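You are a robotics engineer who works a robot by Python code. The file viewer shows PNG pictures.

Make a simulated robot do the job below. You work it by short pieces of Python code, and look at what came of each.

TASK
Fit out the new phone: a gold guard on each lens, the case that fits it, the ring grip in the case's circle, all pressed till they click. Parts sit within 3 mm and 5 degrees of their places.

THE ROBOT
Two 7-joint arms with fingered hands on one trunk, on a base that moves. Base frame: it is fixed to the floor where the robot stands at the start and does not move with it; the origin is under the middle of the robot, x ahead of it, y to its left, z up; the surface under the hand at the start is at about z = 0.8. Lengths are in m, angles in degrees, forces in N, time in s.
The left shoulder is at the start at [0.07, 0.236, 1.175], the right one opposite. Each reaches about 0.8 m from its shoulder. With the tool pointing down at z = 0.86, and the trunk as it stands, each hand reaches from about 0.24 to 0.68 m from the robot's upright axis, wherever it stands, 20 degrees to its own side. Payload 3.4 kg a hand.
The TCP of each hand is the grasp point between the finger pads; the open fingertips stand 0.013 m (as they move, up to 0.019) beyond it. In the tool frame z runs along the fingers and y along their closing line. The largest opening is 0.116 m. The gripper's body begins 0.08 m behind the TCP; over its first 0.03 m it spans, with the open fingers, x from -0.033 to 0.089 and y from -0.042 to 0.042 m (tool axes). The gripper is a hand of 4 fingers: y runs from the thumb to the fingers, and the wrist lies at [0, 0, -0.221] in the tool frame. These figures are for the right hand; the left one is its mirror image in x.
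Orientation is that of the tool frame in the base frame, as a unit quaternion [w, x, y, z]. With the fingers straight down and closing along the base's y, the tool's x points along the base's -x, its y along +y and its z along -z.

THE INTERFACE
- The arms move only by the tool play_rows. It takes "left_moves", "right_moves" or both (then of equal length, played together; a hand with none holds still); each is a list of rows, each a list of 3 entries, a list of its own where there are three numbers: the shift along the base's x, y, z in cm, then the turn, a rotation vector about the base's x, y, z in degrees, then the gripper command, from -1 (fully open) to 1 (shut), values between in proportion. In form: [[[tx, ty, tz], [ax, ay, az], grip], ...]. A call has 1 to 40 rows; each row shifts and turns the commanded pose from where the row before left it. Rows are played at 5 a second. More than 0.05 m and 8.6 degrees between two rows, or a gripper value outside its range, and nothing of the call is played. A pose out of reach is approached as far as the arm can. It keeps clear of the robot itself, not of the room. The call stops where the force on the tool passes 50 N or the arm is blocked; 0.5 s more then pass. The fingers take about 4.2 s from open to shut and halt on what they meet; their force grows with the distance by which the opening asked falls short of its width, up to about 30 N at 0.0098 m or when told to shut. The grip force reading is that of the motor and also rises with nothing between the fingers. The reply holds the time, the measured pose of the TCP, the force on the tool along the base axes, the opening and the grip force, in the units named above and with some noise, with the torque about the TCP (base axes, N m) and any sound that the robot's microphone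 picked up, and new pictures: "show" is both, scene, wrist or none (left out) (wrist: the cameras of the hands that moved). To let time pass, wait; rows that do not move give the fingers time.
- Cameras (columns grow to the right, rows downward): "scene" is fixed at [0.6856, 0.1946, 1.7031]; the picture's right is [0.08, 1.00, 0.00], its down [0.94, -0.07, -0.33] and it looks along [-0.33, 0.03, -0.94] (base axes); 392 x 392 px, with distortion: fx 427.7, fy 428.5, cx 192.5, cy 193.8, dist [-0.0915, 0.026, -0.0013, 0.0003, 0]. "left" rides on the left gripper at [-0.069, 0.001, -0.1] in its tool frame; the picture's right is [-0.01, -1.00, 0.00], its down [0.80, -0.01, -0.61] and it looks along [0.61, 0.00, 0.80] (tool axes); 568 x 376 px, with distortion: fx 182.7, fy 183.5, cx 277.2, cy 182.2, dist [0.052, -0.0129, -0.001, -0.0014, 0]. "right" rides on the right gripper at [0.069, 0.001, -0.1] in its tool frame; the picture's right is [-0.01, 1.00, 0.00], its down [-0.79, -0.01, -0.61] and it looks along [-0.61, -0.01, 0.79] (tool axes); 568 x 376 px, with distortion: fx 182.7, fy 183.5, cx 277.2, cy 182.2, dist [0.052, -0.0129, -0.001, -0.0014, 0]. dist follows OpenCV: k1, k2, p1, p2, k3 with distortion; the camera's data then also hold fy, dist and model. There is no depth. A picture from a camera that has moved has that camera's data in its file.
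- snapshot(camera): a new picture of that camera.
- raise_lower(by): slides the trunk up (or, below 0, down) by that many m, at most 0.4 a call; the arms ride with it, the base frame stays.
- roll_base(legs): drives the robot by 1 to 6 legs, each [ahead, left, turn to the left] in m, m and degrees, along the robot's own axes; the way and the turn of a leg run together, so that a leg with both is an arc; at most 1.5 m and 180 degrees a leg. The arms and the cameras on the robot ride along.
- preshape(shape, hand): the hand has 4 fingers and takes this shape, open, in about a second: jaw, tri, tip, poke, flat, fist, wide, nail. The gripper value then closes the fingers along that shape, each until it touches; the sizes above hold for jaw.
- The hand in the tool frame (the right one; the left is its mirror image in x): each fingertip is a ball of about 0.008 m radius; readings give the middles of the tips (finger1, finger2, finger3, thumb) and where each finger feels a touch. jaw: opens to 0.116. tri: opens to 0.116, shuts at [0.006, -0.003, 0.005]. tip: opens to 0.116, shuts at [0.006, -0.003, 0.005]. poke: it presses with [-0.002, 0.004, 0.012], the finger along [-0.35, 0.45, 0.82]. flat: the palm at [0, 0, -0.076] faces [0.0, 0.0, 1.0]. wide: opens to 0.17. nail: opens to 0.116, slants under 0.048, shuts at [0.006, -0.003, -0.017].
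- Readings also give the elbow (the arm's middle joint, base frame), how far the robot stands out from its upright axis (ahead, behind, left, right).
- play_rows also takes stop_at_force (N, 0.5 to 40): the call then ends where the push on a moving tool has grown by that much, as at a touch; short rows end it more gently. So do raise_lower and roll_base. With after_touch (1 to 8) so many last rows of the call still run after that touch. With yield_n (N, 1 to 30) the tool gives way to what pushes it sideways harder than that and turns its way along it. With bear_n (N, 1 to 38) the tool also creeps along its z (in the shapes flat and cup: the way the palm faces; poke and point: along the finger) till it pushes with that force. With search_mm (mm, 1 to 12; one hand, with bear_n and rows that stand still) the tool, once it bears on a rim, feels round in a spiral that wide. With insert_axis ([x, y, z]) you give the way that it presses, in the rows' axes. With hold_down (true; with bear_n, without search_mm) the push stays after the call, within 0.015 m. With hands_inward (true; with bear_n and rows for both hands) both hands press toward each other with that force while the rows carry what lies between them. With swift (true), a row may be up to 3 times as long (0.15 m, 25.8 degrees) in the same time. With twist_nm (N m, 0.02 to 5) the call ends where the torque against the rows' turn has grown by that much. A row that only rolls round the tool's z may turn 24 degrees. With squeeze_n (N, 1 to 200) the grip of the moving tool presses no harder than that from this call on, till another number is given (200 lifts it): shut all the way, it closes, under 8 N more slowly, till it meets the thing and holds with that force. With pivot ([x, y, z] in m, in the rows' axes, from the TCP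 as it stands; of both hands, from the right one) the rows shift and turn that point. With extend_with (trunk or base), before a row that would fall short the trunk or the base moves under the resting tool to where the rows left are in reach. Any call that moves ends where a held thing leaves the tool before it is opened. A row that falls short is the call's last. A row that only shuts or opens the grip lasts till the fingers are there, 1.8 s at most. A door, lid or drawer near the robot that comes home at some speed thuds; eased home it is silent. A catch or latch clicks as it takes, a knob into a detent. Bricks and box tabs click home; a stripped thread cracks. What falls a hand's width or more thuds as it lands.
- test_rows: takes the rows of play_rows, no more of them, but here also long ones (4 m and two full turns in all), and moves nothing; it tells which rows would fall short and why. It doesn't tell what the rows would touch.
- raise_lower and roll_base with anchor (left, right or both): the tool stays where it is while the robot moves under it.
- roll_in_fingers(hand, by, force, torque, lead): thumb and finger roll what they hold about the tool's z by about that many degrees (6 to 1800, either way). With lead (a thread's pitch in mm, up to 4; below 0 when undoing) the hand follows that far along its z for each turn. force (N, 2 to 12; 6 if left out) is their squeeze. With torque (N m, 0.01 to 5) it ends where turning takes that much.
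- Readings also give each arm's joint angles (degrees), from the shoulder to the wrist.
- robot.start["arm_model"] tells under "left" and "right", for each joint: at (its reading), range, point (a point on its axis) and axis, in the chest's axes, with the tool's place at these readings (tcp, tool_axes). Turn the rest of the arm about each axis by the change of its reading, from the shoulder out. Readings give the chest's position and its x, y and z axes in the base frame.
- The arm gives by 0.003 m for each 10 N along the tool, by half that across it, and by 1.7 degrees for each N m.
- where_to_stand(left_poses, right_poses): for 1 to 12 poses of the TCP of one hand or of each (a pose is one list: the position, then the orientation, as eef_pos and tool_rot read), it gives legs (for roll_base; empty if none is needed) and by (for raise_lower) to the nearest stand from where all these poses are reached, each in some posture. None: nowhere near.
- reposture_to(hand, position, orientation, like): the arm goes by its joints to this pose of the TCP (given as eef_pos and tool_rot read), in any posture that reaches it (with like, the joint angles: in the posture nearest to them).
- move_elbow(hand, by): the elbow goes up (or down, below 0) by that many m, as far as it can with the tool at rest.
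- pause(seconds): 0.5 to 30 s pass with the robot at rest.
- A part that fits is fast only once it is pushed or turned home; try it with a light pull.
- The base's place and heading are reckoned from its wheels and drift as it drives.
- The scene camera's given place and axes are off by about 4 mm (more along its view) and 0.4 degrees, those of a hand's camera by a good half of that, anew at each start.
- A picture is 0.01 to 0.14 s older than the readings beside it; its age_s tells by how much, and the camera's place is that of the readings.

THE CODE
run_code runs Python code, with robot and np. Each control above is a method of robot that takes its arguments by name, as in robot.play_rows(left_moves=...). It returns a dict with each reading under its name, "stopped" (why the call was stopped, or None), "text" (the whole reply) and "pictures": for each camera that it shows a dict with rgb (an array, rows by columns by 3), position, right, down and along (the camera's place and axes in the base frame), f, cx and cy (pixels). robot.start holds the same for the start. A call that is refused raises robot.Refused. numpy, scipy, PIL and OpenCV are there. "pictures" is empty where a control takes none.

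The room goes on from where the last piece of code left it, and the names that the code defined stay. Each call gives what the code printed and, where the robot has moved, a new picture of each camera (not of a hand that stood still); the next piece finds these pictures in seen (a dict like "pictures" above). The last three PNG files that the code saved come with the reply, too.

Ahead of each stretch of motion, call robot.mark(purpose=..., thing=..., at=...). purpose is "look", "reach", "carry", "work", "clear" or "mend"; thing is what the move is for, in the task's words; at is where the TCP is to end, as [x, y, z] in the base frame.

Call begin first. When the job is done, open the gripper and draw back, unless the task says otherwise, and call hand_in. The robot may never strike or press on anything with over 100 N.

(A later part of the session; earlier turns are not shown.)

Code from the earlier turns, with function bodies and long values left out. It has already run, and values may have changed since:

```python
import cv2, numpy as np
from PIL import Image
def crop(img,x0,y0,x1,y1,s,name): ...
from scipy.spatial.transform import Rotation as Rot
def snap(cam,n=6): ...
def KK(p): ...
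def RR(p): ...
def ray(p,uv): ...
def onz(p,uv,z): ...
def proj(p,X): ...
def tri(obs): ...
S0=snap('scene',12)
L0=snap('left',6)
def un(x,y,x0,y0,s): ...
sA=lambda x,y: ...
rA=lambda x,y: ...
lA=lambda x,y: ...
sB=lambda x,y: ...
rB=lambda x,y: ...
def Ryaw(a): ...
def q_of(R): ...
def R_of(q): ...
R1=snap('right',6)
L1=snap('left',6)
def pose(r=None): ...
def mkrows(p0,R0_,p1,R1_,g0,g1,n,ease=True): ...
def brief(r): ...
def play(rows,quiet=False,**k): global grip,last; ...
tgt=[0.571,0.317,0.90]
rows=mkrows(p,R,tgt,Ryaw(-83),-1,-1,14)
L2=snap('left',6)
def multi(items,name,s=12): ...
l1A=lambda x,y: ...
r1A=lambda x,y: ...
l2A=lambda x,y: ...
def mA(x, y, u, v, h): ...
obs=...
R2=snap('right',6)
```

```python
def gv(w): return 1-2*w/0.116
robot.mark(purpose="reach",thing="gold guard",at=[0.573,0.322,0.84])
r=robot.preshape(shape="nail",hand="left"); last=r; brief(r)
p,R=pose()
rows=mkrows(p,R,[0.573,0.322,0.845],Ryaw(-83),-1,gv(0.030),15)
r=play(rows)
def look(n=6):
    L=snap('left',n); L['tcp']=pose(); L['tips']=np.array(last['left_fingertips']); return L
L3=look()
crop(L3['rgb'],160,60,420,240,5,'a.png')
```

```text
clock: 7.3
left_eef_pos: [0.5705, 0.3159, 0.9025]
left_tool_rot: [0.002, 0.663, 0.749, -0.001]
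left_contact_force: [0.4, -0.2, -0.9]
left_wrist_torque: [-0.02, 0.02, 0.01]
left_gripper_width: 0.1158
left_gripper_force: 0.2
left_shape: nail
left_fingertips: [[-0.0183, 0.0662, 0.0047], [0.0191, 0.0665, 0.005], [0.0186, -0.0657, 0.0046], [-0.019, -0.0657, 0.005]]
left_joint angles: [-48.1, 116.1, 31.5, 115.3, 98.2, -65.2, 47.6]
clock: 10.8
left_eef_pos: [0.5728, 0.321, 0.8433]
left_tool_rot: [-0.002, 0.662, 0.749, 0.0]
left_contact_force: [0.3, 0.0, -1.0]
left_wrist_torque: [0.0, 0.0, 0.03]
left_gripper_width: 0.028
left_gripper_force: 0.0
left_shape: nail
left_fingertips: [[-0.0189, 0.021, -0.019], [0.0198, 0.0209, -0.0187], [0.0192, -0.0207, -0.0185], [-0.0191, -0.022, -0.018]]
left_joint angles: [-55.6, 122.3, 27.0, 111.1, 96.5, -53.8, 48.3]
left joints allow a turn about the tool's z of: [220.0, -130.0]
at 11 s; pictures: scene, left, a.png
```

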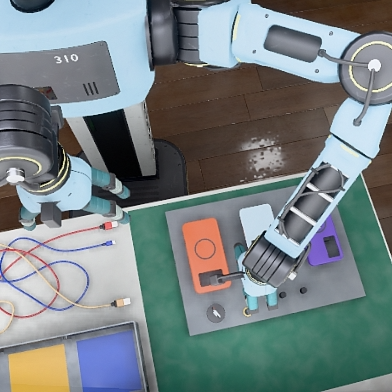

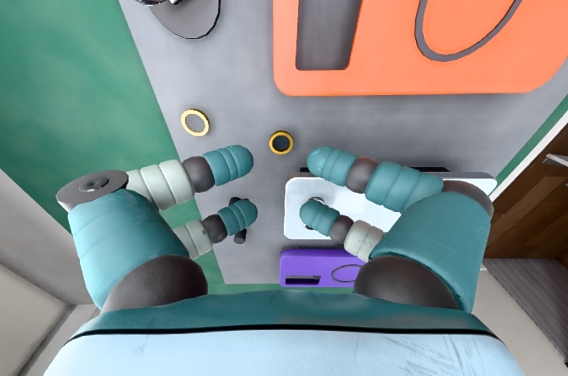

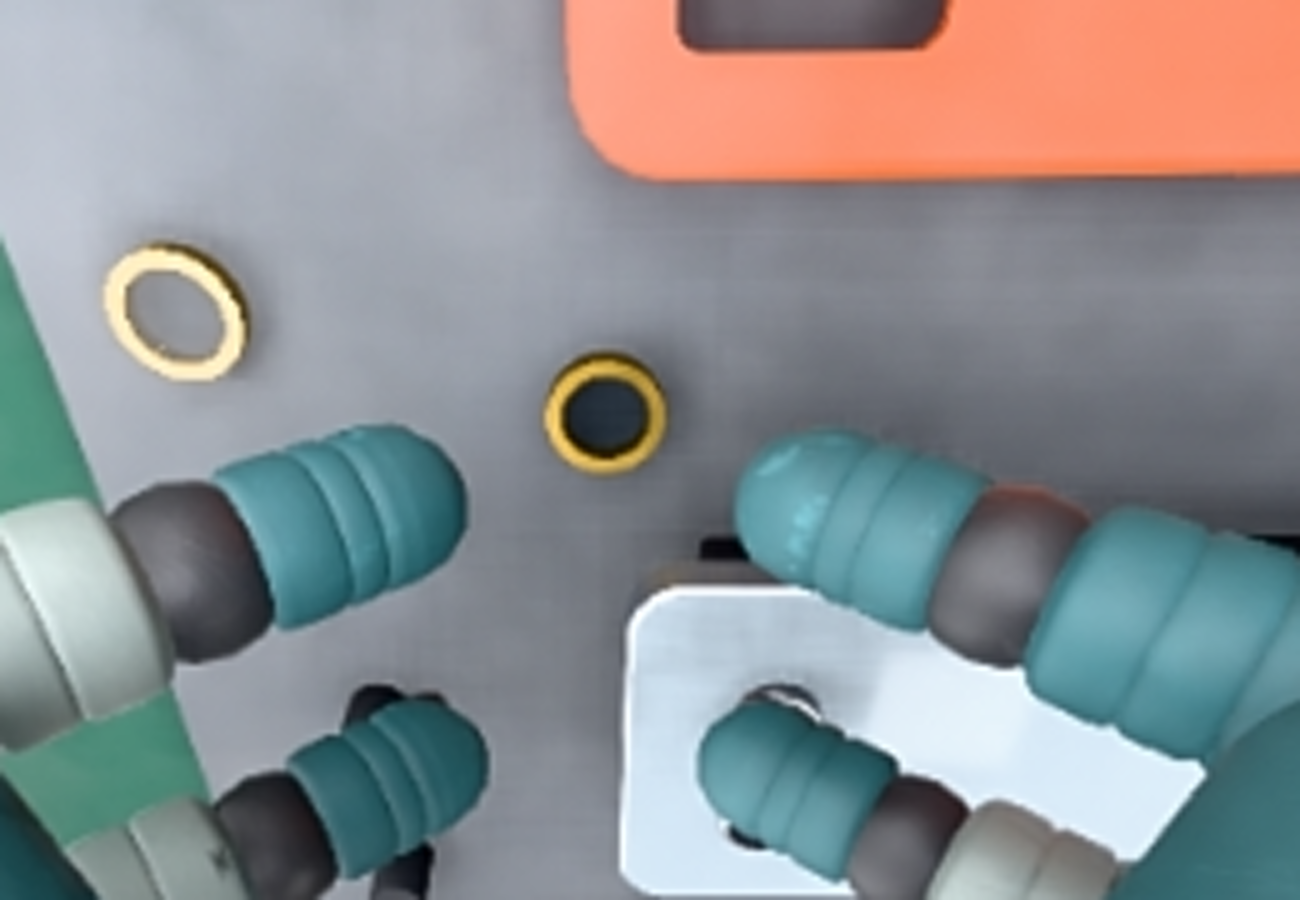

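```python
def overlay(p,box,s,curves,name,pts=[]):
    x0,y0,x1,y1=box
    c=cv2.resize(p['rgb'][y0:y1,x0:x1],None,fx=s,fy=s,interpolation=cv2.INTER_CUBIC).copy()
    f=lambda uv:((np.array(uv).reshape(-1,2)-[x0,y0]+.5)*s-.5)
    for X,col in curves:
        cv2.polylines(c,[np.round(f(proj(p,X))*8).astype(np.int32)],True,col,1,cv2.LINE_AA,3)
    for X,col in pts:
        for q in f(proj(p,X)): cv2.drawMarker(c,tuple(int(round(a)) for a in q),col,cv2.MARKER_CROSS,9,1)
    if name: Image.fromarray(c).save(name)
    return c
th=np.linspace(0,2*np.pi,48,endpoint=False)
def circ(c,r): return np.array(c)+r*np.c_[np.cos(th),np.sin(th),0*th]
def sph(p,c,r):
    d=c-p['position'];D=np.linalg.norm(d);d/=D
    a=np.cross(d,[1,0.1,0.2]);a/=np.linalg.norm(a);b=np.cross(d,a)
    rr=r*np.sqrt(1-(r/D)**2); cc=c-d*r*r/D
    return cc+rr*(np.outer(np.cos(th),a)+np.outer(np.sin(th),b))
def tipsW(L): return L['tcp'][0]+L['tcp'][1].apply(L['tips'])
L2['tips']=np.array([[-0.0183, 0.0662, 0.0047], [0.0191, 0.0665, 0.005], [0.0186, -0.0657, 0.0046], [-0.019, -0.0657, 0.005]])
overlay(L3,(160,100,420,260),5,[(sph(L3,t,0.008),(255,0,0)) for t in tipsW(L3)],'a.png')
overlay(L2,(120,100,440,230),4,[(sph(L2,t,0.008),(255,0,0)) for t in tipsW(L2)],'b.png')
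multi([(L3,(281,142),18),(L3,(195,122),20)],'c.png')
for L in (L2,L3):
    p,R=L['tcp']; print(R.inv().apply(L['position']-p), R.inv().apply(RR(L)))
```

```text
[-0.0687 -0.0021 -0.1012] [[-0.0085 -1.     -0.0018]
 [ 0.7936 -0.0056 -0.6084]
 [ 0.6084 -0.0066  0.7936]]
[-0.0687 -0.0006 -0.101 ] [[-0.0075 -1.      0.0022]
 [ 0.7951 -0.0073 -0.6064]
 [ 0.6064 -0.0028  0.7951]]
at 11 s; pictures: a.png, b.png, c.png
```

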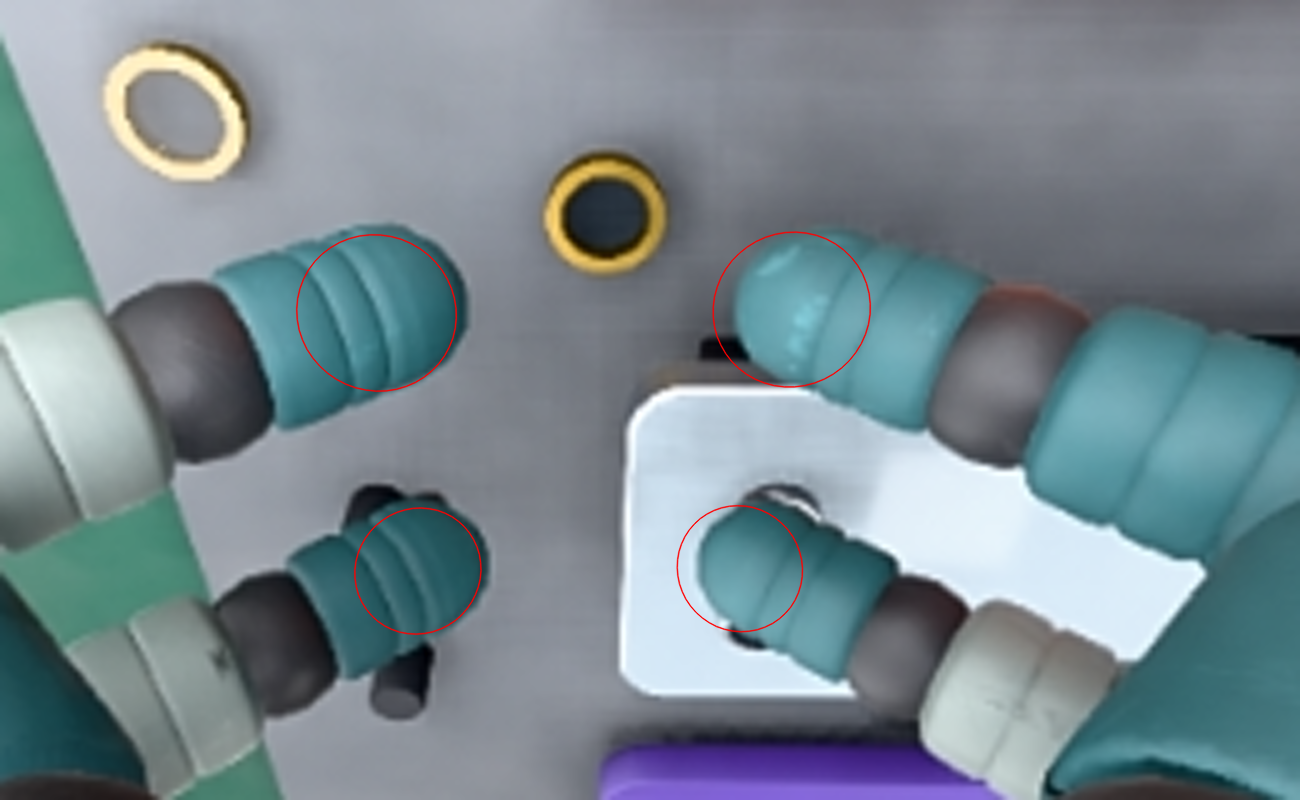

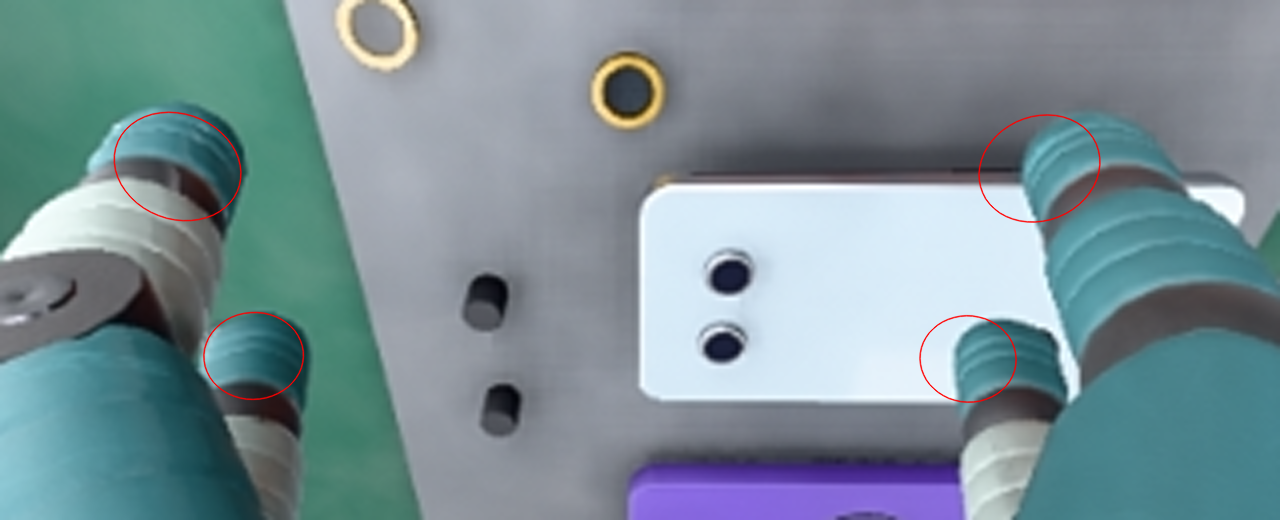

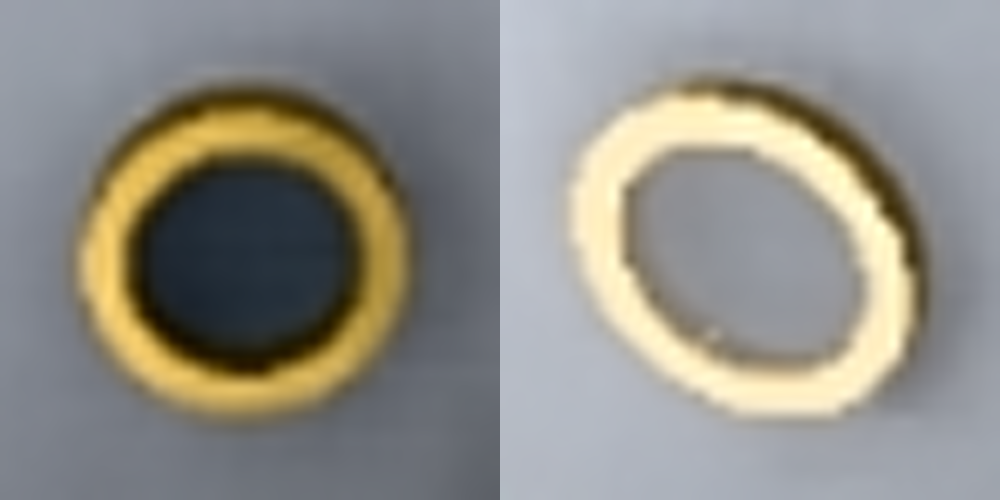

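```python
for i in range(6):
    r=robot.snapshot(camera='left'); p=r['pictures']['left']
    if i==0: print(r.keys()); print(r['text'])
    print(r.get('left_eef_pos'),r.get('left_tool_rot'),p['position'],p['along'],p['right'])
for L in (L0,L1): print(L['position'],RR(L))
```

```text
dict_keys(['stopped', 'text', 'taken', 'pictures'])
taken
None None [0.5809 0.2525 0.9441] [-0.0797  0.6036 -0.7933] [-0.9915 -0.1303  0.0004]
None None [0.5809 0.2525 0.9441] [-0.0797  0.6036 -0.7933] [-0.9915 -0.1303  0.0004]
None None [0.5809 0.2525 0.9441] [-0.0797  0.6036 -0.7933] [-0.9915 -0.1303  0.0004]
None None [0.5809 0.2525 0.9441] [-0.0797  0.6036 -0.7933] [-0.9915 -0.1303  0.0004]
None None [0.5809 0.2525 0.9441] [-0.0797  0.6036 -0.7933] [-0.9915 -0.1303  0.0004]
None None [0.5809 0.2525 0.9441] [-0.0797  0.6036 -0.7933] [-0.9915 -0.1303  0.0004]
[0.424  0.4549 1.1648] [[ 0.0099 -1.      0.0003]
 [-0.7945 -0.0077  0.6072]
 [-0.6072 -0.0063 -0.7945]]
[0.5745 0.4538 1.165 ] [[ 0.0107 -0.9999  0.0016]
 [-0.7951 -0.0075  0.6064]
 [-0.6064 -0.0078 -0.7951]]
at 11 s; pictures: none, as the robot has not moved
```

```python
from scipy.optimize import least_squares
from scipy.ndimage import map_coordinates
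def samp(p,X,chan):
    uv=proj(p,X.reshape(-1,3)).reshape(-1,2)
    im=p['f32']@np.array(chan,np.float32)
    v=map_coordinates(im,[uv[:,1],uv[:,0]],order=3,mode='nearest')
    H,W=im.shape
    v[(uv[:,0]<1)|(uv[:,0]>W-2)|(uv[:,1]<1)|(uv[:,1]>H-2)]=np.nan
    return v.reshape(X.shape[:-1])
def edges(p,X,N,chan,sign,w):
    t=np.linspace(-w,w,61)
    V=samp(p,X[:,None,:]+t[None,:,None]*N[:,None,:],chan)
    G=np.gradient(V,axis=1)*sign
    ok=~np.isnan(G).any(1); G=np.nan_to_num(G)
    k=G.argmax(1); ok&=(k>2)&(k<58)
    off=np.zeros(len(X))
    for i in range(len(X)):
        g=G[i]; m=g[k[i]]; a=b=k[i]
        while a>0 and g[a-1]>.4*m: a-=1
        while b<60 and g[b+1]>.4*m: b+=1
        ww=g[a:b+1]-.4*m
        off[i]=(ww@t[a:b+1])/(ww.sum()+1e-9)
    return X+off[:,None]*N,ok,G.max(1)
def fitcirc(p,c,r,chan,sign,w,arc=None,fixr=False,it=3):
    c=np.array(c,float); a=th if arc is None else np.radians(arc)
    N=np.c_[np.cos(a),np.sin(a),0*a]
    for _ in range(it):
        E,ok,g=edges(p,c+r*N,N,chan,sign,w); E=E[ok]
        f=lambda x:np.r_[(np.hypot(E[:,0]-x[0],E[:,1]-x[1])-x[2])*1e3,(x[2]-r)*1e6*fixr]
        s=least_squares(f,[c[0],c[1],r],loss='cauchy',f_scale=.25,x_scale=1e-3)
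        c[:2]=s.x[:2]; r=r if fixr else s.x[2]
    return c,r,np.median(abs(s.fun))
def ortho(p,c,z,half,res=0.0002):
    g=np.arange(-half,half,res); Y,X=np.meshgrid(c[1]+g,c[0]+g)
    uv=proj(p,np.c_[X.ravel(),Y.ravel(),np.full(X.size,z)]).astype(np.float32).reshape(len(g),len(g),2)
    im=cv2.remap(p['rgb'],uv[...,0],uv[...,1],cv2.INTER_CUBIC)
    return im
GOLD=(1,.3,-1.3);LUM=(.33,.33,.33);ORG=(1,0,-1)
F={}
def addc(name,pn,uv,z,r,chan,sign,w,**k):
    p=globals()[pn]; c,r,e=fitcirc(p,onz(p,uv,z),r,chan,sign,w,**k)
    F.setdefault(name,{})[pn]=proj(p,c); print(name,pn,c,round(r*1e3,2),round(e,2),proj(p,c)-uv)
for pn,uv in dict(S0=sB(473,280),L1=obs['g1'][2][1],L2=obs['g1'][3][1],L3=mA(245,260,281,142,18)).items(): addc('g1',pn,uv,.809,.0068,GOLD,1,.0025)
for pn,uv in dict(S0=sB(477,555),L2=obs['g2'][1][1],L3=mA(744,257,195,122,20)).items(): addc('g2',pn,uv,.809,.0068,GOLD,1,.0025)
for k in('l1','l2'):
    addc(k,'S0',obs[k][0][1],.84,.0055,LUM,1,.003); addc(k,'L2',obs[k][3][1],.84,.0055,LUM,1,.002)
    F[k]['L1']=obs[k][2][1];F[k]['R1']=obs[k][1][1]
for k in('b1','b2'):
    F[k]={n:o[1] for n,o in zip(['S0','R1','L1','L2'],obs[k])}
F['g1']['R1']=obs['g1'][1][1]
print(fitcirc(L3,onz(L3,F['g1']['L3'],.809),.0095,GOLD,-1,.002,arc=np.arange(10,190,8)))
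ims=[ortho(p,(0.52,0.31),z,0.15,0.0006) for p,z in((S0,.82),(L1,.82),(L2,.82),(L3,.82),(R1,.82),(L0,.82))]
Image.fromarray(np.vstack([np.hstack(ims[:3]),np.hstack(ims[3:])])).save('a.png')
```

```text
g1 S0 [0.5712 0.3172 0.809 ] 4.64 0.13 [-0.0569 -0.0105]
g1 L1 [0.5732 0.314  0.809 ] 5.41 0.16 [-0.0373  0.036 ]
g1 L2 [0.5683 0.3158 0.809 ] 6.32 0.04 [-0.0065 -0.1032]
g1 L3 [0.5697 0.316  0.809 ] 6.77 0.05 [-0.0367  0.2942]
g2 S0 [0.6333 0.3107 0.809 ] 4.75 0.06 [-0.1916  0.1087]
g2 L2 [0.6329 0.3086 0.809 ] 6.26 0.07 [ 0.1139 -0.0791]
g2 L3 [0.6347 0.3088 0.809 ] 6.58 0.11 [0.2155 0.1839]
l1 S0 [0.5405 0.3505 0.84  ] 5.34 0.12 [-0.0596  0.0585]
l1 L2 [0.5364 0.3505 0.84  ] 5.44 0.07 [0.1916 0.2385]
l2 S0 [0.538  0.3729 0.84  ] 5.28 0.1 [-0.0377  0.1372]
l2 L2 [0.5334 0.3742 0.84  ] 5.48 0.05 [-0.0841  0.2784]
(array([0.5697, 0.3163, 0.809 ]), np.float64(0.009544686749453038), np.float64(0.011763432645137302))
at 11 s; pictures: a.png
```

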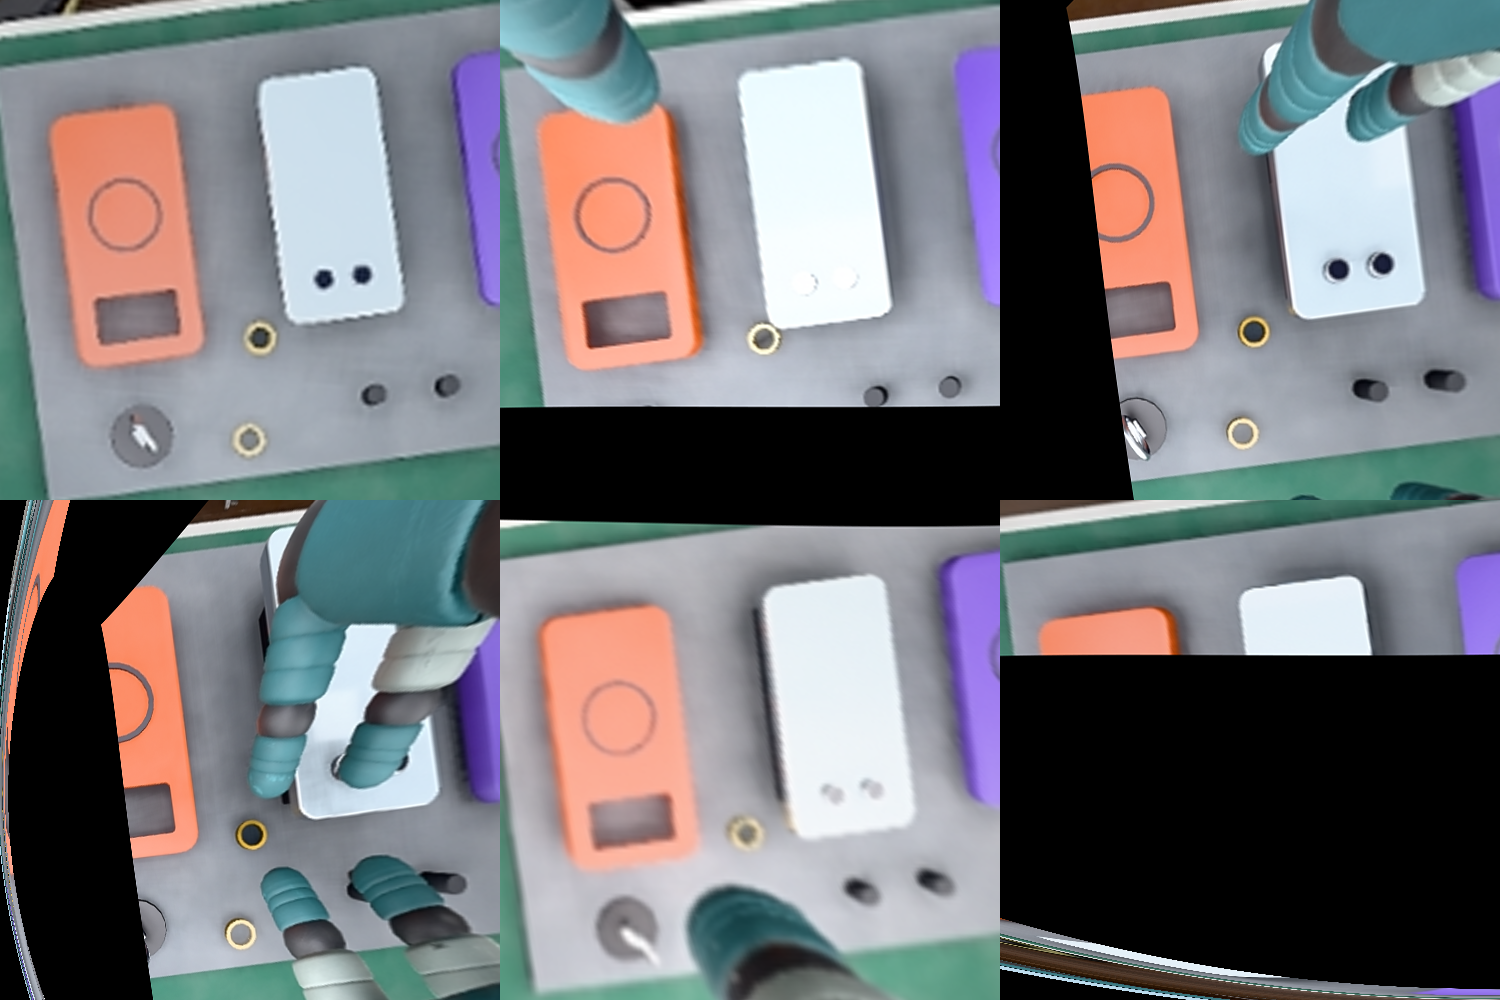

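```python
print(seen['left']['position'],seen['left']['along'])
l3A=lambda x,y:un(x,y,160,60,5)
def ontool(L,uv,xt,du=3.0):
    p,R=L['tcp']; d=R.inv().apply(ray(L,np.array(uv)-[du,-1])[0]); o=R.inv().apply(L['position']-p)
    t=(xt-o[0])/d[0]; return o+t*d,t
for n,uv,xt in [('f1 dip',l3A(190,570),-.019),('th dip',l3A(1012,575),-.019),('f2 dip',l3A(272,835),.019),('f3 dip',l3A(903,838),.019),('f1 pip',(97,197),-.019),('th pip',(465,200),-.019)]:
    print(n,ontool(L3,uv,xt))
print('phone',onz(L3,[l3A(628,630),l3A(680,587),l3A(621,860),l3A(660,894),l3A(900,587)],.837))
print('stand',onz(L3,[l3A(700,538),l3A(1290,535)],.806))
print('case',onz(L3,[l3A(568,60),l3A(660,181),l3A(1250,174)],.820))
print('grip',onz(L3,[(221,12),(193,38)],.808))
```

```text
[0.5809 0.2525 0.9441] [-0.0797  0.6036 -0.7933]
f1 dip (array([-0.019 ,  0.0376, -0.0306]), np.float64(0.09429644705846521))
th dip (array([-0.019 , -0.0392, -0.0304]), np.float64(0.09459651690184269))
f2 dip (array([ 0.019 ,  0.0379, -0.0306]), np.float64(0.11888087766473253))
f3 dip (array([ 0.019 , -0.0368, -0.0305]), np.float64(0.11816918184289849))
f1 pip (array([-0.019 ,  0.0694, -0.0468]), np.float64(0.10156995997181872))
th pip (array([-0.019 , -0.0725, -0.0471]), np.float64(0.10268255774327718))
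phone [[0.5638 0.3364 0.837 ]
 [0.5576 0.3276 0.837 ]
 [0.5566 0.3902 0.837 ]
 [0.5476 0.3994 0.837 ]
 [0.5262 0.3235 0.837 ]]
stand [[0.5493 0.3382 0.806 ]
 [0.4472 0.3247 0.806 ]]
case [[0.5811 0.2677 0.82  ]
 [0.5683 0.2787 0.82  ]
 [0.4966 0.2694 0.82  ]]
grip [[0.6119 0.2464 0.808 ]
 [0.6285 0.2595 0.808 ]]
at 11 s; pictures: none, as the robot has not moved
```

```python
a0=np.radians(7.5); ex=np.array([np.cos(a0),np.sin(a0),0]); ey=np.array([-np.sin(a0),np.cos(a0),0]); ez=np.array([0,0,1.])
def sdbox(X,c,hl,hw,r,z0,z1,a=a0):
    d=X-np.array([c[0],c[1],0]); u=d@[np.cos(a),np.sin(a),0]; v=d@[-np.sin(a),np.cos(a),0]
    q=np.c_[abs(u)-hl+r,abs(v)-hw+r]; s=np.linalg.norm(np.maximum(q,0),axis=1)+np.minimum(q.max(1),0)-r
    h=np.maximum(X[:,2]-z1,z0-X[:,2]); q=np.c_[s,h]
    return np.linalg.norm(np.maximum(q,0),axis=1)+np.minimum(q.max(1),0)
phc=np.array([0.537,0.362,0])-ex*(0.075-0.0245)
cac=np.array([0.5825,0.2677,0])-ex*0.078-ey*0.026
print(phc,cac)
OBS=dict(phone=lambda X:sdbox(X,phc,.075,.036,.008,.826,.838),stand=lambda X:sdbox(X,phc,.062,.027,.001,.80,.828),
 case=lambda X:sdbox(X,cac,.078,.039,.011,.80,.821),g2=lambda X:sdbox(X,(.635,.309),.0095,.0095,.0095,.8,.809),g1=lambda X:sdbox(X,(.571,.3155),.0095,.0095,.0095,.8,.809),
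 b1=lambda X:sdbox(X,(.606,.384),.006,.006,.006,.8,.821),b2=lambda X:sdbox(X,(.6,.43),.006,.006,.006,.8,.821),
 grip=lambda X:np.minimum(sdbox(X,(.632,.242),.019,.019,.019,.8,.809),sdbox(X,(.632,.242),.014,.004,.003,.8,.84,np.radians(40))))
def fingerpts(w):
    Pp=[];Rr=[]
    for x in(-.019,.019):
        for s in(-1,1):
            d=(w-.028)/2
            ch=np.array([[x,s*(.0215+d),-.0188,.008],[x,s*(.038+d),-.0305,.009],[x,s*(.071+d*.6),-.047,.012],[x,s*.04,-.09,.013]])
            for i in range(3):
                for t in np.linspace(0,1,8): q=ch[i]*(1-t)+ch[i+1]*t; Pp.append(q[:3]);Rr.append(q[3])
    return np.array(Pp),np.array(Rr)
FP,FR=fingerpts(.028)
for gname,g,skip in(('g1',[.571,.3155,.814],['g1']),('g2',[.635,.309,.814],['g2'])):
  for side in(-1,1):
    for yaw in range(-130,60,10):
        R=Ryaw(yaw); tcp=np.array(g)-R.apply([side*.019,0,-.0188]); X=tcp+R.apply(FP)
        cl={k:min((f(X+[0,0,dz])-FR).min() for dz in(0,.005,.01,.015,.02)) for k,f in OBS.items() if k not in skip}
        o=sorted(cl,key=cl.get)[:3]
        if cl[o[0]]>-0.002 or (o[0] in('g1','g2') and cl[o[1]]>0): print(gname,side,yaw,[(k,round(cl[k]*1e3,1)) for k in o])
```

```text
[0.4869 0.3554 0.    ] [0.5086 0.2317 0.    ]
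g2 -1 -130 [('b1', np.float64(5.3)), ('phone', np.float64(6.3)), ('stand', np.float64(21.9))]
g2 -1 -120 [('phone', np.float64(-1.7)), ('b1', np.float64(5.3)), ('stand', np.float64(14.5))]
g2 -1 -100 [('phone', np.float64(-2.0)), ('g1', np.float64(13.0)), ('stand', np.float64(13.1))]
g2 -1 -60 [('case', np.float64(5.5)), ('phone', np.float64(6.2)), ('g1', np.float64(7.6))]
g2 -1 -50 [('g1', np.float64(4.8)), ('case', np.float64(6.2)), ('phone', np.float64(15.7))]
g2 -1 -40 [('g1', np.float64(3.7)), ('case', np.float64(7.0)), ('b1', np.float64(17.8))]
g2 -1 -30 [('case', np.float64(2.3)), ('g1', np.float64(4.8)), ('b1', np.float64(11.2))]
g2 -1 -20 [('grip', np.float64(-0.9)), ('case', np.float64(0.3)), ('b1', np.float64(5.9))]
g2 1 -120 [('phone', np.float64(-1.7)), ('grip', np.float64(-1.3)), ('case', np.float64(9.5))]
g2 1 -100 [('phone', np.float64(-2.0)), ('case', np.float64(0.6)), ('grip', np.float64(5.2))]
g2 1 -90 [('case', np.float64(1.0)), ('grip', np.float64(8.2)), ('phone', np.float64(8.7))]
g2 1 -80 [('grip', np.float64(2.6)), ('case', np.float64(3.4)), ('g1', np.float64(15.3))]
g2 1 -70 [('grip', np.float64(-0.7)), ('case', np.float64(6.3)), ('g1', np.float64(19.7))]
g2 1 -60 [('grip', np.float64(-1.2)), ('case', np.float64(5.5)), ('g1', np.float64(25.5))]
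g2 1 20 [('grip', np.float64(1.1)), ('b1', np.float64(9.0)), ('phone', np.float64(38.6))]
g2 1 30 [('b1', np.float64(10.8)), ('grip', np.float64(11.4)), ('phone', np.float64(26.8))]
g2 1 40 [('b1', np.float64(9.5)), ('phone', np.float64(15.9)), ('grip', np.float64(21.1))]
g2 1 50 [('b1', np.float64(5.3)), ('phone', np.float64(6.3)), ('stand', np.float64(21.9))]
at 11 s; pictures: none, as the robot has not moved
```

```python
def clear(g,side,R,w,skip):
    FP,FR=fingerpts(w)
    tcp=np.array(g)-R.apply([side*.019,0,-.0188]); X=tcp+R.apply(FP)
    X=np.vstack([X+[0,0,dz] for dz in(0,.006,.012,.018)]);FRR=np.tile(FR,4)
    cl={k:(f(X)-FRR).min() for k,f in OBS.items() if k not in skip}
    o=sorted(cl,key=cl.get)[:3]
    return cl[o[0]],[(k,round(float(cl[k])*1e3,1)) for k in o]
for skip in(['g1'],['g1','g2']):
 for tilt in(0,10,20,30):
  for side in(-1,1):
    res=[]
    for yaw in range(-130,50,3):
        R=Ryaw(yaw)*Rot.from_euler('y',-side*tilt,degrees=True)
        res.append((clear([.571,.3155,.814],side,R,.026,skip),yaw))
    res.sort(key=lambda a:-a[0][0])
    print(skip,tilt,side,[(y,c[1]) for c,y in res[:2]])
print((Ryaw(0)*Rot.from_euler('y',20,degrees=True)).apply([[-.019,0,0],[.019,0,0]]))
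```

```text
['g1'] 0 -1 [(-46, [('phone', -11.8), ('stand', -2.8), ('case', 2.6)]), (-43, [('phone', -13.2), ('stand', -0.7), ('case', 1.5)])]
['g1'] 0 1 [(-25, [('case', -2.4), ('g2', 6.2), ('phone', 6.8)]), (-28, [('case', -2.6), ('g2', 5.4), ('phone', 7.8)])]
['g1'] 10 -1 [(-46, [('phone', -11.3), ('stand', -2.3), ('case', 1.1)]), (-43, [('phone', -12.8), ('stand', -0.3), ('case', 0.2)])]
['g1'] 10 1 [(-31, [('case', -1.1), ('b1', 7.6), ('phone', 8.8)]), (-28, [('case', -1.8), ('b1', 7.8), ('phone', 7.8)])]
['g1'] 20 -1 [(-46, [('phone', -10.0), ('stand', -1.0), ('case', -0.7)]), (-43, [('phone', -11.8), ('case', -1.2), ('stand', 1.0)])]
['g1'] 20 1 [(-37, [('case', 0.9), ('b1', 6.4), ('phone', 10.7)]), (-40, [('case', -0.0), ('b1', 6.9), ('phone', 11.7)])]
['g1'] 30 -1 [(-46, [('phone', -8.0), ('case', -2.5), ('stand', 2.5)]), (-49, [('phone', -9.6), ('case', -1.9), ('stand', 0.9)])]
['g1'] 30 1 [(-46, [('case', 4.1), ('b1', 5.8), ('phone', 13.5)]), (-64, [('case', 4.0), ('phone', 6.3), ('stand', 19.6)])]
['g1', 'g2'] 0 -1 [(-46, [('phone', -11.8), ('stand', -2.8), ('case', 2.6)]), (-43, [('phone', -13.2), ('stand', -0.7), ('case', 1.5)])]
['g1', 'g2'] 0 1 [(-25, [('case', -2.4), ('phone', 6.8), ('b1', 8.1)]), (-28, [('case', -2.6), ('phone', 7.8), ('b1', 8.0)])]
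['g1', 'g2'] 10 -1 [(-46, [('phone', -11.3), ('stand', -2.3), ('case', 1.1)]), (-43, [('phone', -12.8), ('stand', -0.3), ('case', 0.2)])]
['g1', 'g2'] 10 1 [(-31, [('case', -1.1), ('b1', 7.6), ('phone', 8.8)]), (-28, [('case', -1.8), ('b1', 7.8), ('phone', 7.8)])]
['g1', 'g2'] 20 -1 [(-46, [('phone', -10.0), ('stand', -1.0), ('case', -0.7)]), (-43, [('phone', -11.8), ('case', -1.2), ('stand', 1.0)])]
['g1', 'g2'] 20 1 [(-37, [('case', 0.9), ('b1', 6.4), ('phone', 10.7)]), (-40, [('case', -0.0), ('b1', 6.9), ('phone', 11.7)])]
['g1', 'g2'] 30 -1 [(-46, [('phone', -8.0), ('case', -2.5), ('stand', 2.5)]), (-49, [('phone', -9.6), ('case', -1.9), ('stand', 0.9)])]
['g1', 'g2'] 30 1 [(-46, [('case', 4.1), ('b1', 5.8), ('phone', 13.5)]), (-64, [('case', 4.0), ('phone', 6.3), ('stand', 19.6)])]
[[ 0.0179  0.     -0.0065]
 [-0.0179  0.      0.0065]]
at 11 s; pictures: none, as the robot has not moved
```

```python
def fitring(p,c,r,chan,w,arc=None,fixr=False):
    # dark line circle
    c=np.array(c,float); a=th if arc is None else np.radians(arc); N=np.c_[np.cos(a),np.sin(a),0*a]
    for it in range(4):
        t=np.linspace(-w,w,61); X=c+r*N
        V=samp(p,X[:,None]+t[None,:,None]*N[:,None],chan); ok=~np.isnan(V).any(1); V=V[ok]
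        D=np.median(V,1,keepdims=True)-V; D=np.maximum(D-.4*D.max(1,keepdims=True),0)
        E=X[ok]+((D@t)/(D.sum(1)+1e-9))[:,None]*N[ok]
        s=least_squares(lambda x:np.r_[(np.hypot(E[:,0]-x[0],E[:,1]-x[1])-x[2])*1e3,(x[2]-r)*1e6*fixr],[c[0],c[1],r],loss='cauchy',f_scale=.3,x_scale=1e-3)
        c[:2]=s.x[:2]; r=s.x[2]
    return c,r,np.median(abs(s.fun))
for pn in('S0','R0','R1','L1','L2','L3'):
    p=globals()[pn]; c,r,e=fitring(p,[.499,.235,.821],.0215,ORG,.007); F.setdefault('oc',{})[pn]=proj(p,c); print('oc',pn,c,r,e)
for pn in('S0','R0','R1','L1','L2'):
    p=globals()[pn]; c,r,e=fitring(p,[.462,.477,.821],.0215,(0,-1,1),.008); F.setdefault('pc',{})[pn]=proj(p,c); print('pc',pn,c,r,e)
for pn in('S0','R0','R1','L2'):
    p=globals()[pn]; c,r,e=fitcirc(p,[.632,.243,.808],.0185,LUM,1,.005,arc=(np.arange(30,200,6) if pn=='L2' else None)); F.setdefault('gr',{})[pn]=proj(p,c); print('gr',pn,c,r,e)
def fitline(p,A,B,chan,sign,w,n=30):
    A=np.array(A,float);B=np.array(B,float)
    for it in range(2):
        d=(B-A)/np.linalg.norm(B-A); N=np.array([-d[1],d[0],0]); t=np.linspace(0,1,n); X=A+t[:,None]*(B-A)
        E,ok,g=edges(p,X,np.tile(N,(n,1)),chan,sign,w)
        if ok.sum()<6: return None
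        o=((E-X)@N)[ok]*1e3; tt=t[ok]
        s=least_squares(lambda x:x[0]*(1-tt)+x[1]*tt-o,[np.median(o)]*2,loss='cauchy',f_scale=.3)
        A=A+N*s.x[0]/1e3;B=B+N*s.x[1]/1e3
    return A,B,np.median(abs(s.fun))
def isect(l1,l2):
    A,B=l1[:2];C,D=l2[:2]; t=np.linalg.solve(np.c_[(B-A)[:2],(C-D)[:2]],(C-A)[:2]); return A+t[0]*(B-A)
GRN=(-1,1,0)
m1=np.array([.407,.152,.805]);m2=np.array([.358,.529,.805]);m3=np.array([.672,.187,.805]);m4=m2+m3-m1
for nm,m,d1,s1,d2,s2,pns in(('m1',m1,ex,-1,ey,1,('S0','R0','R1','L0')),('m2',m2,ex,1,-ey,-1,('S0','R0','L0','L1')),('m3',m3,-ex,1,ey,-1,('S0','R0','R1')),('m4',m4,-ex,-1,-ey,1,('S0','R1','L2','L3'))):
    for pn in pns:
        p=globals()[pn]; w=.016 if pn in('L2','L3') else .009
        a=fitline(p,m+d1*.012,m+d1*.07,GRN,s1,w);b=fitline(p,m+d2*.012,m+d2*.07,GRN,s2,.009)
        if a and b: c=isect(a,b);F.setdefault(nm,{})[pn]=proj(p,c);print(nm,pn,c,round(a[2],2),round(b[2],2))
```

```text
oc S0 [0.4989 0.2346 0.821 ] 0.02063144568676481 0.06383898542246594
oc R0 [0.5009 0.2318 0.821 ] 0.02096890555440244 0.29195570195085163
oc R1 [0.5007 0.231  0.821 ] 0.02092946446410569 0.17344588545715328
oc L1 [0.499  0.2277 0.821 ] 0.021246510798471452 0.10497744127050887
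oc L2 [0.4919 0.2289 0.821 ] 0.021878550767775996 0.04524640729836396
oc L3 [0.4921 0.2283 0.821 ] 0.022149481802041526 0.06676395574186852
pc S0 [0.4618 0.4774 0.821 ] 0.020596705331394616 0.06819092050321454
pc R0 [0.4637 0.477  0.821 ] 0.020710905676079246 0.1190469415100065
pc R1 [0.4631 0.476  0.821 ] 0.020787107511046846 0.10755527759825217
pc L1 [0.4606 0.4776 0.821 ] 0.021163594213216008 0.03665011901399923
pc L2 [0.453  0.4856 0.821 ] 0.021807403881881786 0.10341683874138738
gr S0 [0.6309 0.2455 0.808 ] 0.019253768922466698 0.19500275685712873
gr R0 [0.6308 0.24   0.808 ] 0.019423216325308933 0.24184713688561732
gr R1 [0.6327 0.2411 0.808 ] 0.019283219221128023 0.2917671935002558
gr L2 [0.6302 0.2407 0.808 ] 0.019980028896807833 0.046438914507080514
m1 S0 [0.4055 0.1543 0.805 ] 0.08 0.04
m1 R0 [0.4033 0.1478 0.805 ] 0.11 0.05
m1 R1 [0.4063 0.148  0.805 ] 0.09 0.05
m1 L0 [0.4063 0.148  0.805 ] 0.1 0.07
m2 S0 [0.3571 0.5284 0.805 ] 0.09 0.11
m2 R0 [0.3552 0.5287 0.805 ] 0.23 0.07
m2 L0 [0.3568 0.5317 0.805 ] 0.06 0.05
m2 L1 [0.3539 0.5303 0.805 ] 0.07 0.1
m3 S0 [0.6721 0.1889 0.805 ] 0.13 0.1
m3 R0 [0.6736 0.1817 0.805 ] 0.09 0.18
m3 R1 [0.6744 0.1835 0.805 ] 0.17 0.11
m4 S0 [0.6239 0.563  0.805 ] 0.09 0.05
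m4 R1 [0.6252 0.5618 0.805 ] 0.16 0.1
m4 L2 [0.6228 0.5732 0.805 ] 0.06 0.07
m4 L3 [0.6241 0.5737 0.805 ] 0.05 0.06
at 11 s; pictures: none, as the robot has not moved
```

```python
MR=np.array([[-0.0085,-1,0],[0.795,-0.0068,-0.6066],[0.6066,-0.0052,0.795]]);u_,s_,v_=np.linalg.svd(MR);MR=u_@v_; MP=np.array([-0.0688,0.001,-0.1])
def adj(p,e,g=None):
    q=dict(p); R=RR(p); q['position']=p['position']+e[:3]@R; R=Rot.from_rotvec(e[3:]).as_matrix().T@R
    if g is not None:
        G=Rot.from_rotvec(g[3:]); q['position']=q['position']+g[:3]; R=G.apply(R)
    q['right'],q['down'],q['along']=R; return q
# fingertip centres seen in L3 (from the outline offsets)
tipobs=[(L3['tips'][0],un(387,305,160,100,5)),(L3['tips'][1],un(425,562,160,100,5)),(L3['tips'][2],un(761,563,160,100,5)),(L3['tips'][3],un(813,306,160,100,5))]
def BA(F,verbose=True,sp=.0007,sr=.002):
    names=list(F); pns=sorted({pn for k in F for pn in F[k]}); 
    X0=np.array([tri([(globals()[pn],uv) for pn,uv in F[k].items()])[0] for k in names])
    def cams(x):
        E={'S':x[0:6],'R':x[6:12],'L':x[12:18]}; C={}
        for i,pn in enumerate(pns):
            g=x[21+6*i:27+6*i].copy()
            if pn in('L0','R0'): g[:2]+=x[18:20]; g[5]+=x[20]
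            C[pn]=adj(globals()[pn],E[pn[0]],g)
        return C,E
    n0=21+6*len(pns)
    sig=np.r_[[.004,.004,.006],[.007]*3,[.002]*3,[.004]*3,[.002]*3,[.004]*3,[.002,.002,.002],np.tile([sp]*3+[sr]*3,len(pns))]
    def res(x):
        C,E=cams(x); X=x[n0:].reshape(-1,3); r=[x[:n0]/sig]
        for pn in pns:
            idx=[i for i,k in enumerate(names) if pn in F[k]]
            uv=np.array([F[names[i]][pn] for i in idx]); s=np.array([.45 if (names[i][0]=='b' or (names[i][0]=='l' and pn in('L1','R1'))) else .2 for i in idx])
            r.append(((proj(C[pn],X[idx]).reshape(-1,2)-uv)/s[:,None]).ravel())
        tc=dict(L3);tc['position']=MP;tc['right'],tc['down'],tc['along']=MR; tc=adj(tc,E['L'])
        for t,uv in tipobs: r.append((proj(tc,t)-uv)/1.0)
        res.tc=tc
        return np.concatenate(r)
    s=least_squares(res,np.r_[np.zeros(n0),X0.ravel()],x_scale=1e-3,loss='soft_l1',f_scale=2)
    C,E=cams(s.x); X=dict(zip(names,s.x[n0:].reshape(-1,3))); res(s.x)
    sd=np.sqrt(np.diag(np.linalg.inv(s.jac.T@s.jac)))[n0:].reshape(-1,3)
    if verbose:
        print('cost',s.cost,E,s.x[18:21])
        for i,pn in enumerate(pns): print(pn,s.x[21+6*i:27+6*i])
        for i,k in enumerate(names): print(k,X[k],sd[i],{pn:round(float(np.linalg.norm(proj(C[pn],X[k])-uv)),2) for pn,uv in F[k].items()})
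        print([proj(res.tc,t)-uv for t,uv in tipobs],res.tc['position'])
    return C,E,X,res.tc
C,E,XX,TC=BA(F)
```

```text
cost 29.271636257364484 {'S': array([-0.0032, -0.0008, -0.0109,  0.0033,  0.0011, -0.0019]), 'R': array([ 0.002 ,  0.0003, -0.0025,  0.0007,  0.0022,  0.0015]), 'L': array([-0.0003,  0.001 ,  0.0028, -0.004 ,  0.0002, -0.    ])} [ 0.0003 -0.      0.002 ]
L0 [-0.0005 -0.0004 -0.0002 -0.0007  0.0013  0.0007]
L1 [ 0.0003 -0.0001  0.0003 -0.0002 -0.0001  0.0001]
L2 [ 0.0009  0.0002 -0.001  -0.001  -0.0013  0.0002]
L3 [-0.0004  0.0002  0.0004  0.0006  0.0007 -0.0009]
R0 [ 0.0005  0.0004 -0.0006 -0.0005 -0.0016  0.0012]
R1 [-0.0007 -0.0002  0.0009  0.0012  0.0018 -0.0011]
S0 [ 0.     -0.0001  0.0001  0.0002  0.0003  0.0001]
g1 [0.5697 0.3164 0.8141] [0.0006 0.0007 0.0012] {'S0': 0.09, 'L1': 0.08, 'L2': 0.09, 'L3': 0.03, 'R1': 0.21}
g2 [0.6322 0.3099 0.8129] [0.0007 0.0008 0.0014] {'S0': 0.04, 'L2': 0.06, 'L3': 0.04}
l1 [0.5386 0.3503 0.8428] [0.0006 0.0007 0.0012] {'S0': 0.11, 'L2': 0.08, 'L1': 0.29, 'R1': 0.57}
l2 [0.5359 0.3728 0.8435] [0.0006 0.0007 0.0012] {'S0': 0.05, 'L2': 0.07, 'L1': 0.13, 'R1': 0.47}
b1 [0.6044 0.385  0.8234] [0.0007 0.0008 0.0014] {'S0': 0.42, 'R1': 0.69, 'L1': 0.26, 'L2': 0.26}
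b2 [0.5988 0.4299 0.8234] [0.0008 0.0009 0.0014] {'S0': 0.23, 'R1': 0.73, 'L1': 0.23, 'L2': 0.13}
oc [0.4974 0.2331 0.828 ] [0.0007 0.0007 0.0012] {'S0': 0.13, 'R0': 0.25, 'R1': 0.09, 'L1': 0.03, 'L2': 0.01, 'L3': 0.02}
pc [0.4601 0.4769 0.8281] [0.0008 0.0008 0.0013] {'S0': 0.16, 'R0': 0.22, 'R1': 0.09, 'L1': 0.21, 'L2': 0.04}
gr [0.6297 0.2442 0.8112] [0.0008 0.0007 0.0014] {'S0': 0.1, 'R0': 0.06, 'R1': 0.11, 'L2': 0.05}
m1 [0.4029 0.1516 0.8082] [0.0009 0.0009 0.0016] {'S0': 0.24, 'R0': 0.21, 'R1': 0.22, 'L0': 0.03}
m2 [0.3532 0.5295 0.81  ] [0.0011 0.001  0.0017] {'S0': 0.21, 'R0': 0.19, 'L0': 0.1, 'L1': 0.21}
m3 [0.6716 0.1869 0.8082] [0.0009 0.0009 0.0017] {'S0': 0.19, 'R0': 0.32, 'R1': 0.09}
m4 [0.622  0.5638 0.8109] [0.0009 0.0013 0.0015] {'S0': 0.19, 'R1': 0.03, 'L2': 0.12, 'L3': 0.05}
[array([-0.0183, -0.3588]), array([0.3241, 1.3405]), array([-0.9425,  0.6068]), array([ 0.2712, -1.2802])] [-0.0664  0.0013 -0.0984]
at 11 s; pictures: none, as the robot has not moved
```

```python
def frame(a): return np.array([np.cos(a),np.sin(a),0]),np.array([-np.sin(a),np.cos(a),0])
def side_fit(p,c,a,hl,hw,side,rng,chan,sign,w):
    u,v=frame(a); c=np.array(c,float)
    n,h,t={'+x':(u,hl,v),'-x':(-u,hl,v),'+y':(v,hw,u),'-y':(-v,hw,u)}[side]
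    A=c+n*h+t*rng[0];B=c+n*h+t*rng[1]
    N=np.array([-t[1],t[0],0]); l=fitline(p,A,B,chan,sign*np.sign(N@n),w)
    if l is None: return None
    d=l[1]-l[0]; ang=np.degrees(a+np.arctan2(d@N,d@t))
    return round(float(((l[0]+l[1])/2-c)@n*1e3),2),round(float(ang),2),round(float(l[2]),2)
oc=XX['oc'].copy(); oc[2]=.827
cc=oc+ex*.010
for pn in('S0','L0','L1','L2','L3','R1'):
    print('case',pn,{s:side_fit(C[pn],cc,a0,.076,.038,s,rg,ORG,-1,.005) for s,rg in(('+x',(-.024,.024)),('-x',(-.024,.024)),('+y',(-.055,.055)),('-y',(-.055,.055)))})
    print('  win',pn,{s:side_fit(C[pn],cc+ex*.05,a0,.0135,.024,s,rg,ORG,1,.005) for s,rg in(('+x',(-.018,.018)),('-x',(-.018,.018)),('+y',(-.009,.009)),('-y',(-.009,.009)))})
lm=(XX['l1']+XX['l2'])/2; pc=lm-ex*.05; pc[2]=.8405
for pn in('S0','L0','L1','L2','L3','R1'):
    print('phone',pn,{s:side_fit(C[pn],pc,a0,.074,.035,s,rg,LUM,-1,.005) for s,rg in(('+x',(-.024,.024)),('-x',(-.024,.024)),('+y',(-.055,.055) if pn not in('L2','L3') else (0,.06)),('-y',(-.055,.055) if pn not in('L2','L3') else (0,.06)))})
print(cc,pc)
```

```text
case S0 {'+x': (79.56, 7.81, 0.09), '-x': (74.39, 7.26, 0.1), '+y': (38.15, 7.57, 0.1), '-y': (39.26, 7.34, 0.13)}
  win S0 {'+x': (15.59, 8.17, 0.1), '-x': (11.58, 6.7, 0.08), '+y': (24.0, 7.64, 0.13), '-y': (25.16, 6.27, 0.1)}
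case L0 {'+x': None, '-x': (74.48, 7.62, 0.08), '+y': None, '-y': None}
  win L0 {'+x': None, '-x': None, '+y': None, '-y': None}
case L1 {'+x': (78.47, 7.33, 0.09), '-x': (77.41, 16.13, 0.55), '+y': (42.26, 7.5, 0.08), '-y': (37.97, 7.39, 0.09)}
  win L1 {'+x': (15.22, 7.58, 0.21), '-x': (11.92, 7.63, 0.14), '+y': (24.58, 8.2, 0.06), '-y': (23.24, 7.22, 0.07)}
case L2 {'+x': (77.57, 7.45, 0.1), '-x': (73.4, 7.44, 0.03), '+y': (37.76, 7.36, 0.03), '-y': None}
  win L2 {'+x': (15.63, 7.59, 0.14), '-x': (12.25, 6.95, 0.06), '+y': (24.72, 7.19, 0.02), '-y': None}
case L3 {'+x': (77.25, 6.66, 0.02), '-x': None, '+y': (37.57, 7.33, 0.03), '-y': None}
  win L3 {'+x': (15.56, 7.56, 0.07), '-x': (12.17, 7.42, 0.02), '+y': (24.76, 7.53, 0.0), '-y': None}
case R1 {'+x': (77.99, 7.81, 0.22), '-x': (75.09, 7.31, 0.1), '+y': (38.33, 7.81, 0.08), '-y': (41.84, 7.24, 0.08)}
  win R1 {'+x': (13.97, 7.39, 0.19), '-x': (11.89, 6.76, 0.24), '+y': (22.39, 7.6, 0.19), '-y': (24.45, 5.47, 0.2)}
phone S0 {'+x': (74.14, 7.88, 0.28), '-x': (72.78, 7.59, 0.24), '+y': (34.79, 7.46, 0.17), '-y': (35.95, 7.39, 0.27)}
phone L0 {'+x': None, '-x': (72.74, 7.77, 0.12), '+y': (36.14, 7.76, 0.13), '-y': None}
phone L1 {'+x': (73.78, 7.57, 0.15), '-x': (72.44, 7.45, 0.3), '+y': (34.96, 7.55, 0.05), '-y': (35.02, 7.44, 0.12)}
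phone L2 {'+x': (73.22, 7.92, 0.0), '-x': (72.53, 6.19, 1.81), '+y': (34.01, 6.71, 0.11), '-y': (36.2, 7.14, 0.03)}
phone L3 {'+x': (73.43, 7.35, 0.09), '-x': (74.65, 12.4, 2.37), '+y': (34.39, 6.68, 0.11), '-y': (38.08, 11.44, 0.81)}
phone R1 {'+x': (74.22, 7.44, 0.27), '-x': (72.68, 7.04, 0.18), '+y': (35.15, 7.49, 0.14), '-y': (37.76, 7.24, 0.15)}
[0.5073 0.2344 0.827 ] [0.4877 0.355  0.8405]
at 11 s; pictures: none, as the robot has not moved
```

```python
a0=np.radians(7.45); ex,ey=frame(a0)
phc=pc+ex*.0004; cac=cc+ex*.0016-ey*.0002; ZM=.8095
g1=XX['g1'];g2=XX['g2'];gr=XX['gr']
OBS=dict(phone=lambda X:sdbox(X,phc,.073,.035,.009,.831,.8405),stand=lambda X:sdbox(X,phc,.060,.027,.001,.80,.832),
 case=lambda X:sdbox(X,cac,.076,.038,.012,.80,.827),g2=lambda X:sdbox(X,g2,.0095,.0095,.0095,.8,.8135),g1=lambda X:sdbox(X,g1,.0095,.0095,.0095,.8,.8135),
 b1=lambda X:sdbox(X,XX['b1'],.006,.006,.006,.8,.8235),b2=lambda X:sdbox(X,XX['b2'],.006,.006,.006,.8,.8235),
 grip=lambda X:np.minimum(sdbox(X,gr,.0195,.0195,.0195,.8,.812),sdbox(X,gr,.014,.004,.003,.8,.845,np.radians(40))))
for side,yaws in((-1,range(-72,-40,4)),(1,range(-96,-70,4))):
    for yaw in yaws: print(side,yaw,clear([g2[0],g2[1],ZM+.008],side,Ryaw(yaw),.028,['g2'])[1])
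for yaw in range(-34,-5,4): print('g1',yaw,clear([g1[0],g1[1],ZM+.008],1,Ryaw(yaw),.024,['g1','g2'])[1])
```

```text
-1 -72 [('phone', -7.4), ('stand', 5.4), ('case', 6.5)]
-1 -68 [('phone', -3.5), ('case', 4.6), ('stand', 8.5)]
-1 -64 [('phone', 1.1), ('case', 3.5), ('g1', 7.7)]
-1 -60 [('case', 2.9), ('phone', 5.2), ('g1', 6.1)]
-1 -56 [('case', 2.7), ('g1', 4.7), ('phone', 9.1)]
-1 -52 [('case', 3.1), ('g1', 3.6), ('phone', 12.8)]
-1 -48 [('g1', 2.7), ('case', 3.8), ('phone', 16.1)]
-1 -44 [('g1', 2.2), ('case', 4.9), ('phone', 19.0)]
1 -96 [('case', -2.4), ('phone', 1.4), ('grip', 6.1)]
1 -92 [('case', -2.2), ('phone', 5.8), ('grip', 8.4)]
1 -88 [('case', -1.2), ('grip', 5.9), ('phone', 10.5)]
1 -84 [('case', -0.6), ('grip', 3.6), ('g1', 12.7)]
1 -80 [('case', 0.5), ('grip', 1.6), ('g1', 13.9)]
1 -76 [('grip', 0.0), ('case', 1.5), ('g1', 15.4)]
1 -72 [('grip', -1.0), ('case', 2.9), ('g1', 17.3)]
g1 -34 [('case', -7.6), ('phone', 9.2), ('b1', 10.1)]
g1 -30 [('case', -5.1), ('phone', 7.9), ('b1', 9.3)]
g1 -26 [('case', -4.7), ('phone', 6.6), ('b1', 9.2)]
g1 -22 [('case', -4.9), ('phone', 5.3), ('b1', 9.6)]
g1 -18 [('case', -5.3), ('phone', 4.0), ('b1', 10.7)]
g1 -14 [('case', -6.1), ('phone', 2.6), ('b1', 12.6)]
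g1 -10 [('case', -6.5), ('phone', 1.3), ('grip', 10.8)]
g1 -6 [('case', -6.8), ('phone', -0.1), ('grip', 6.1)]
at 11 s; pictures: none, as the robot has not moved
```

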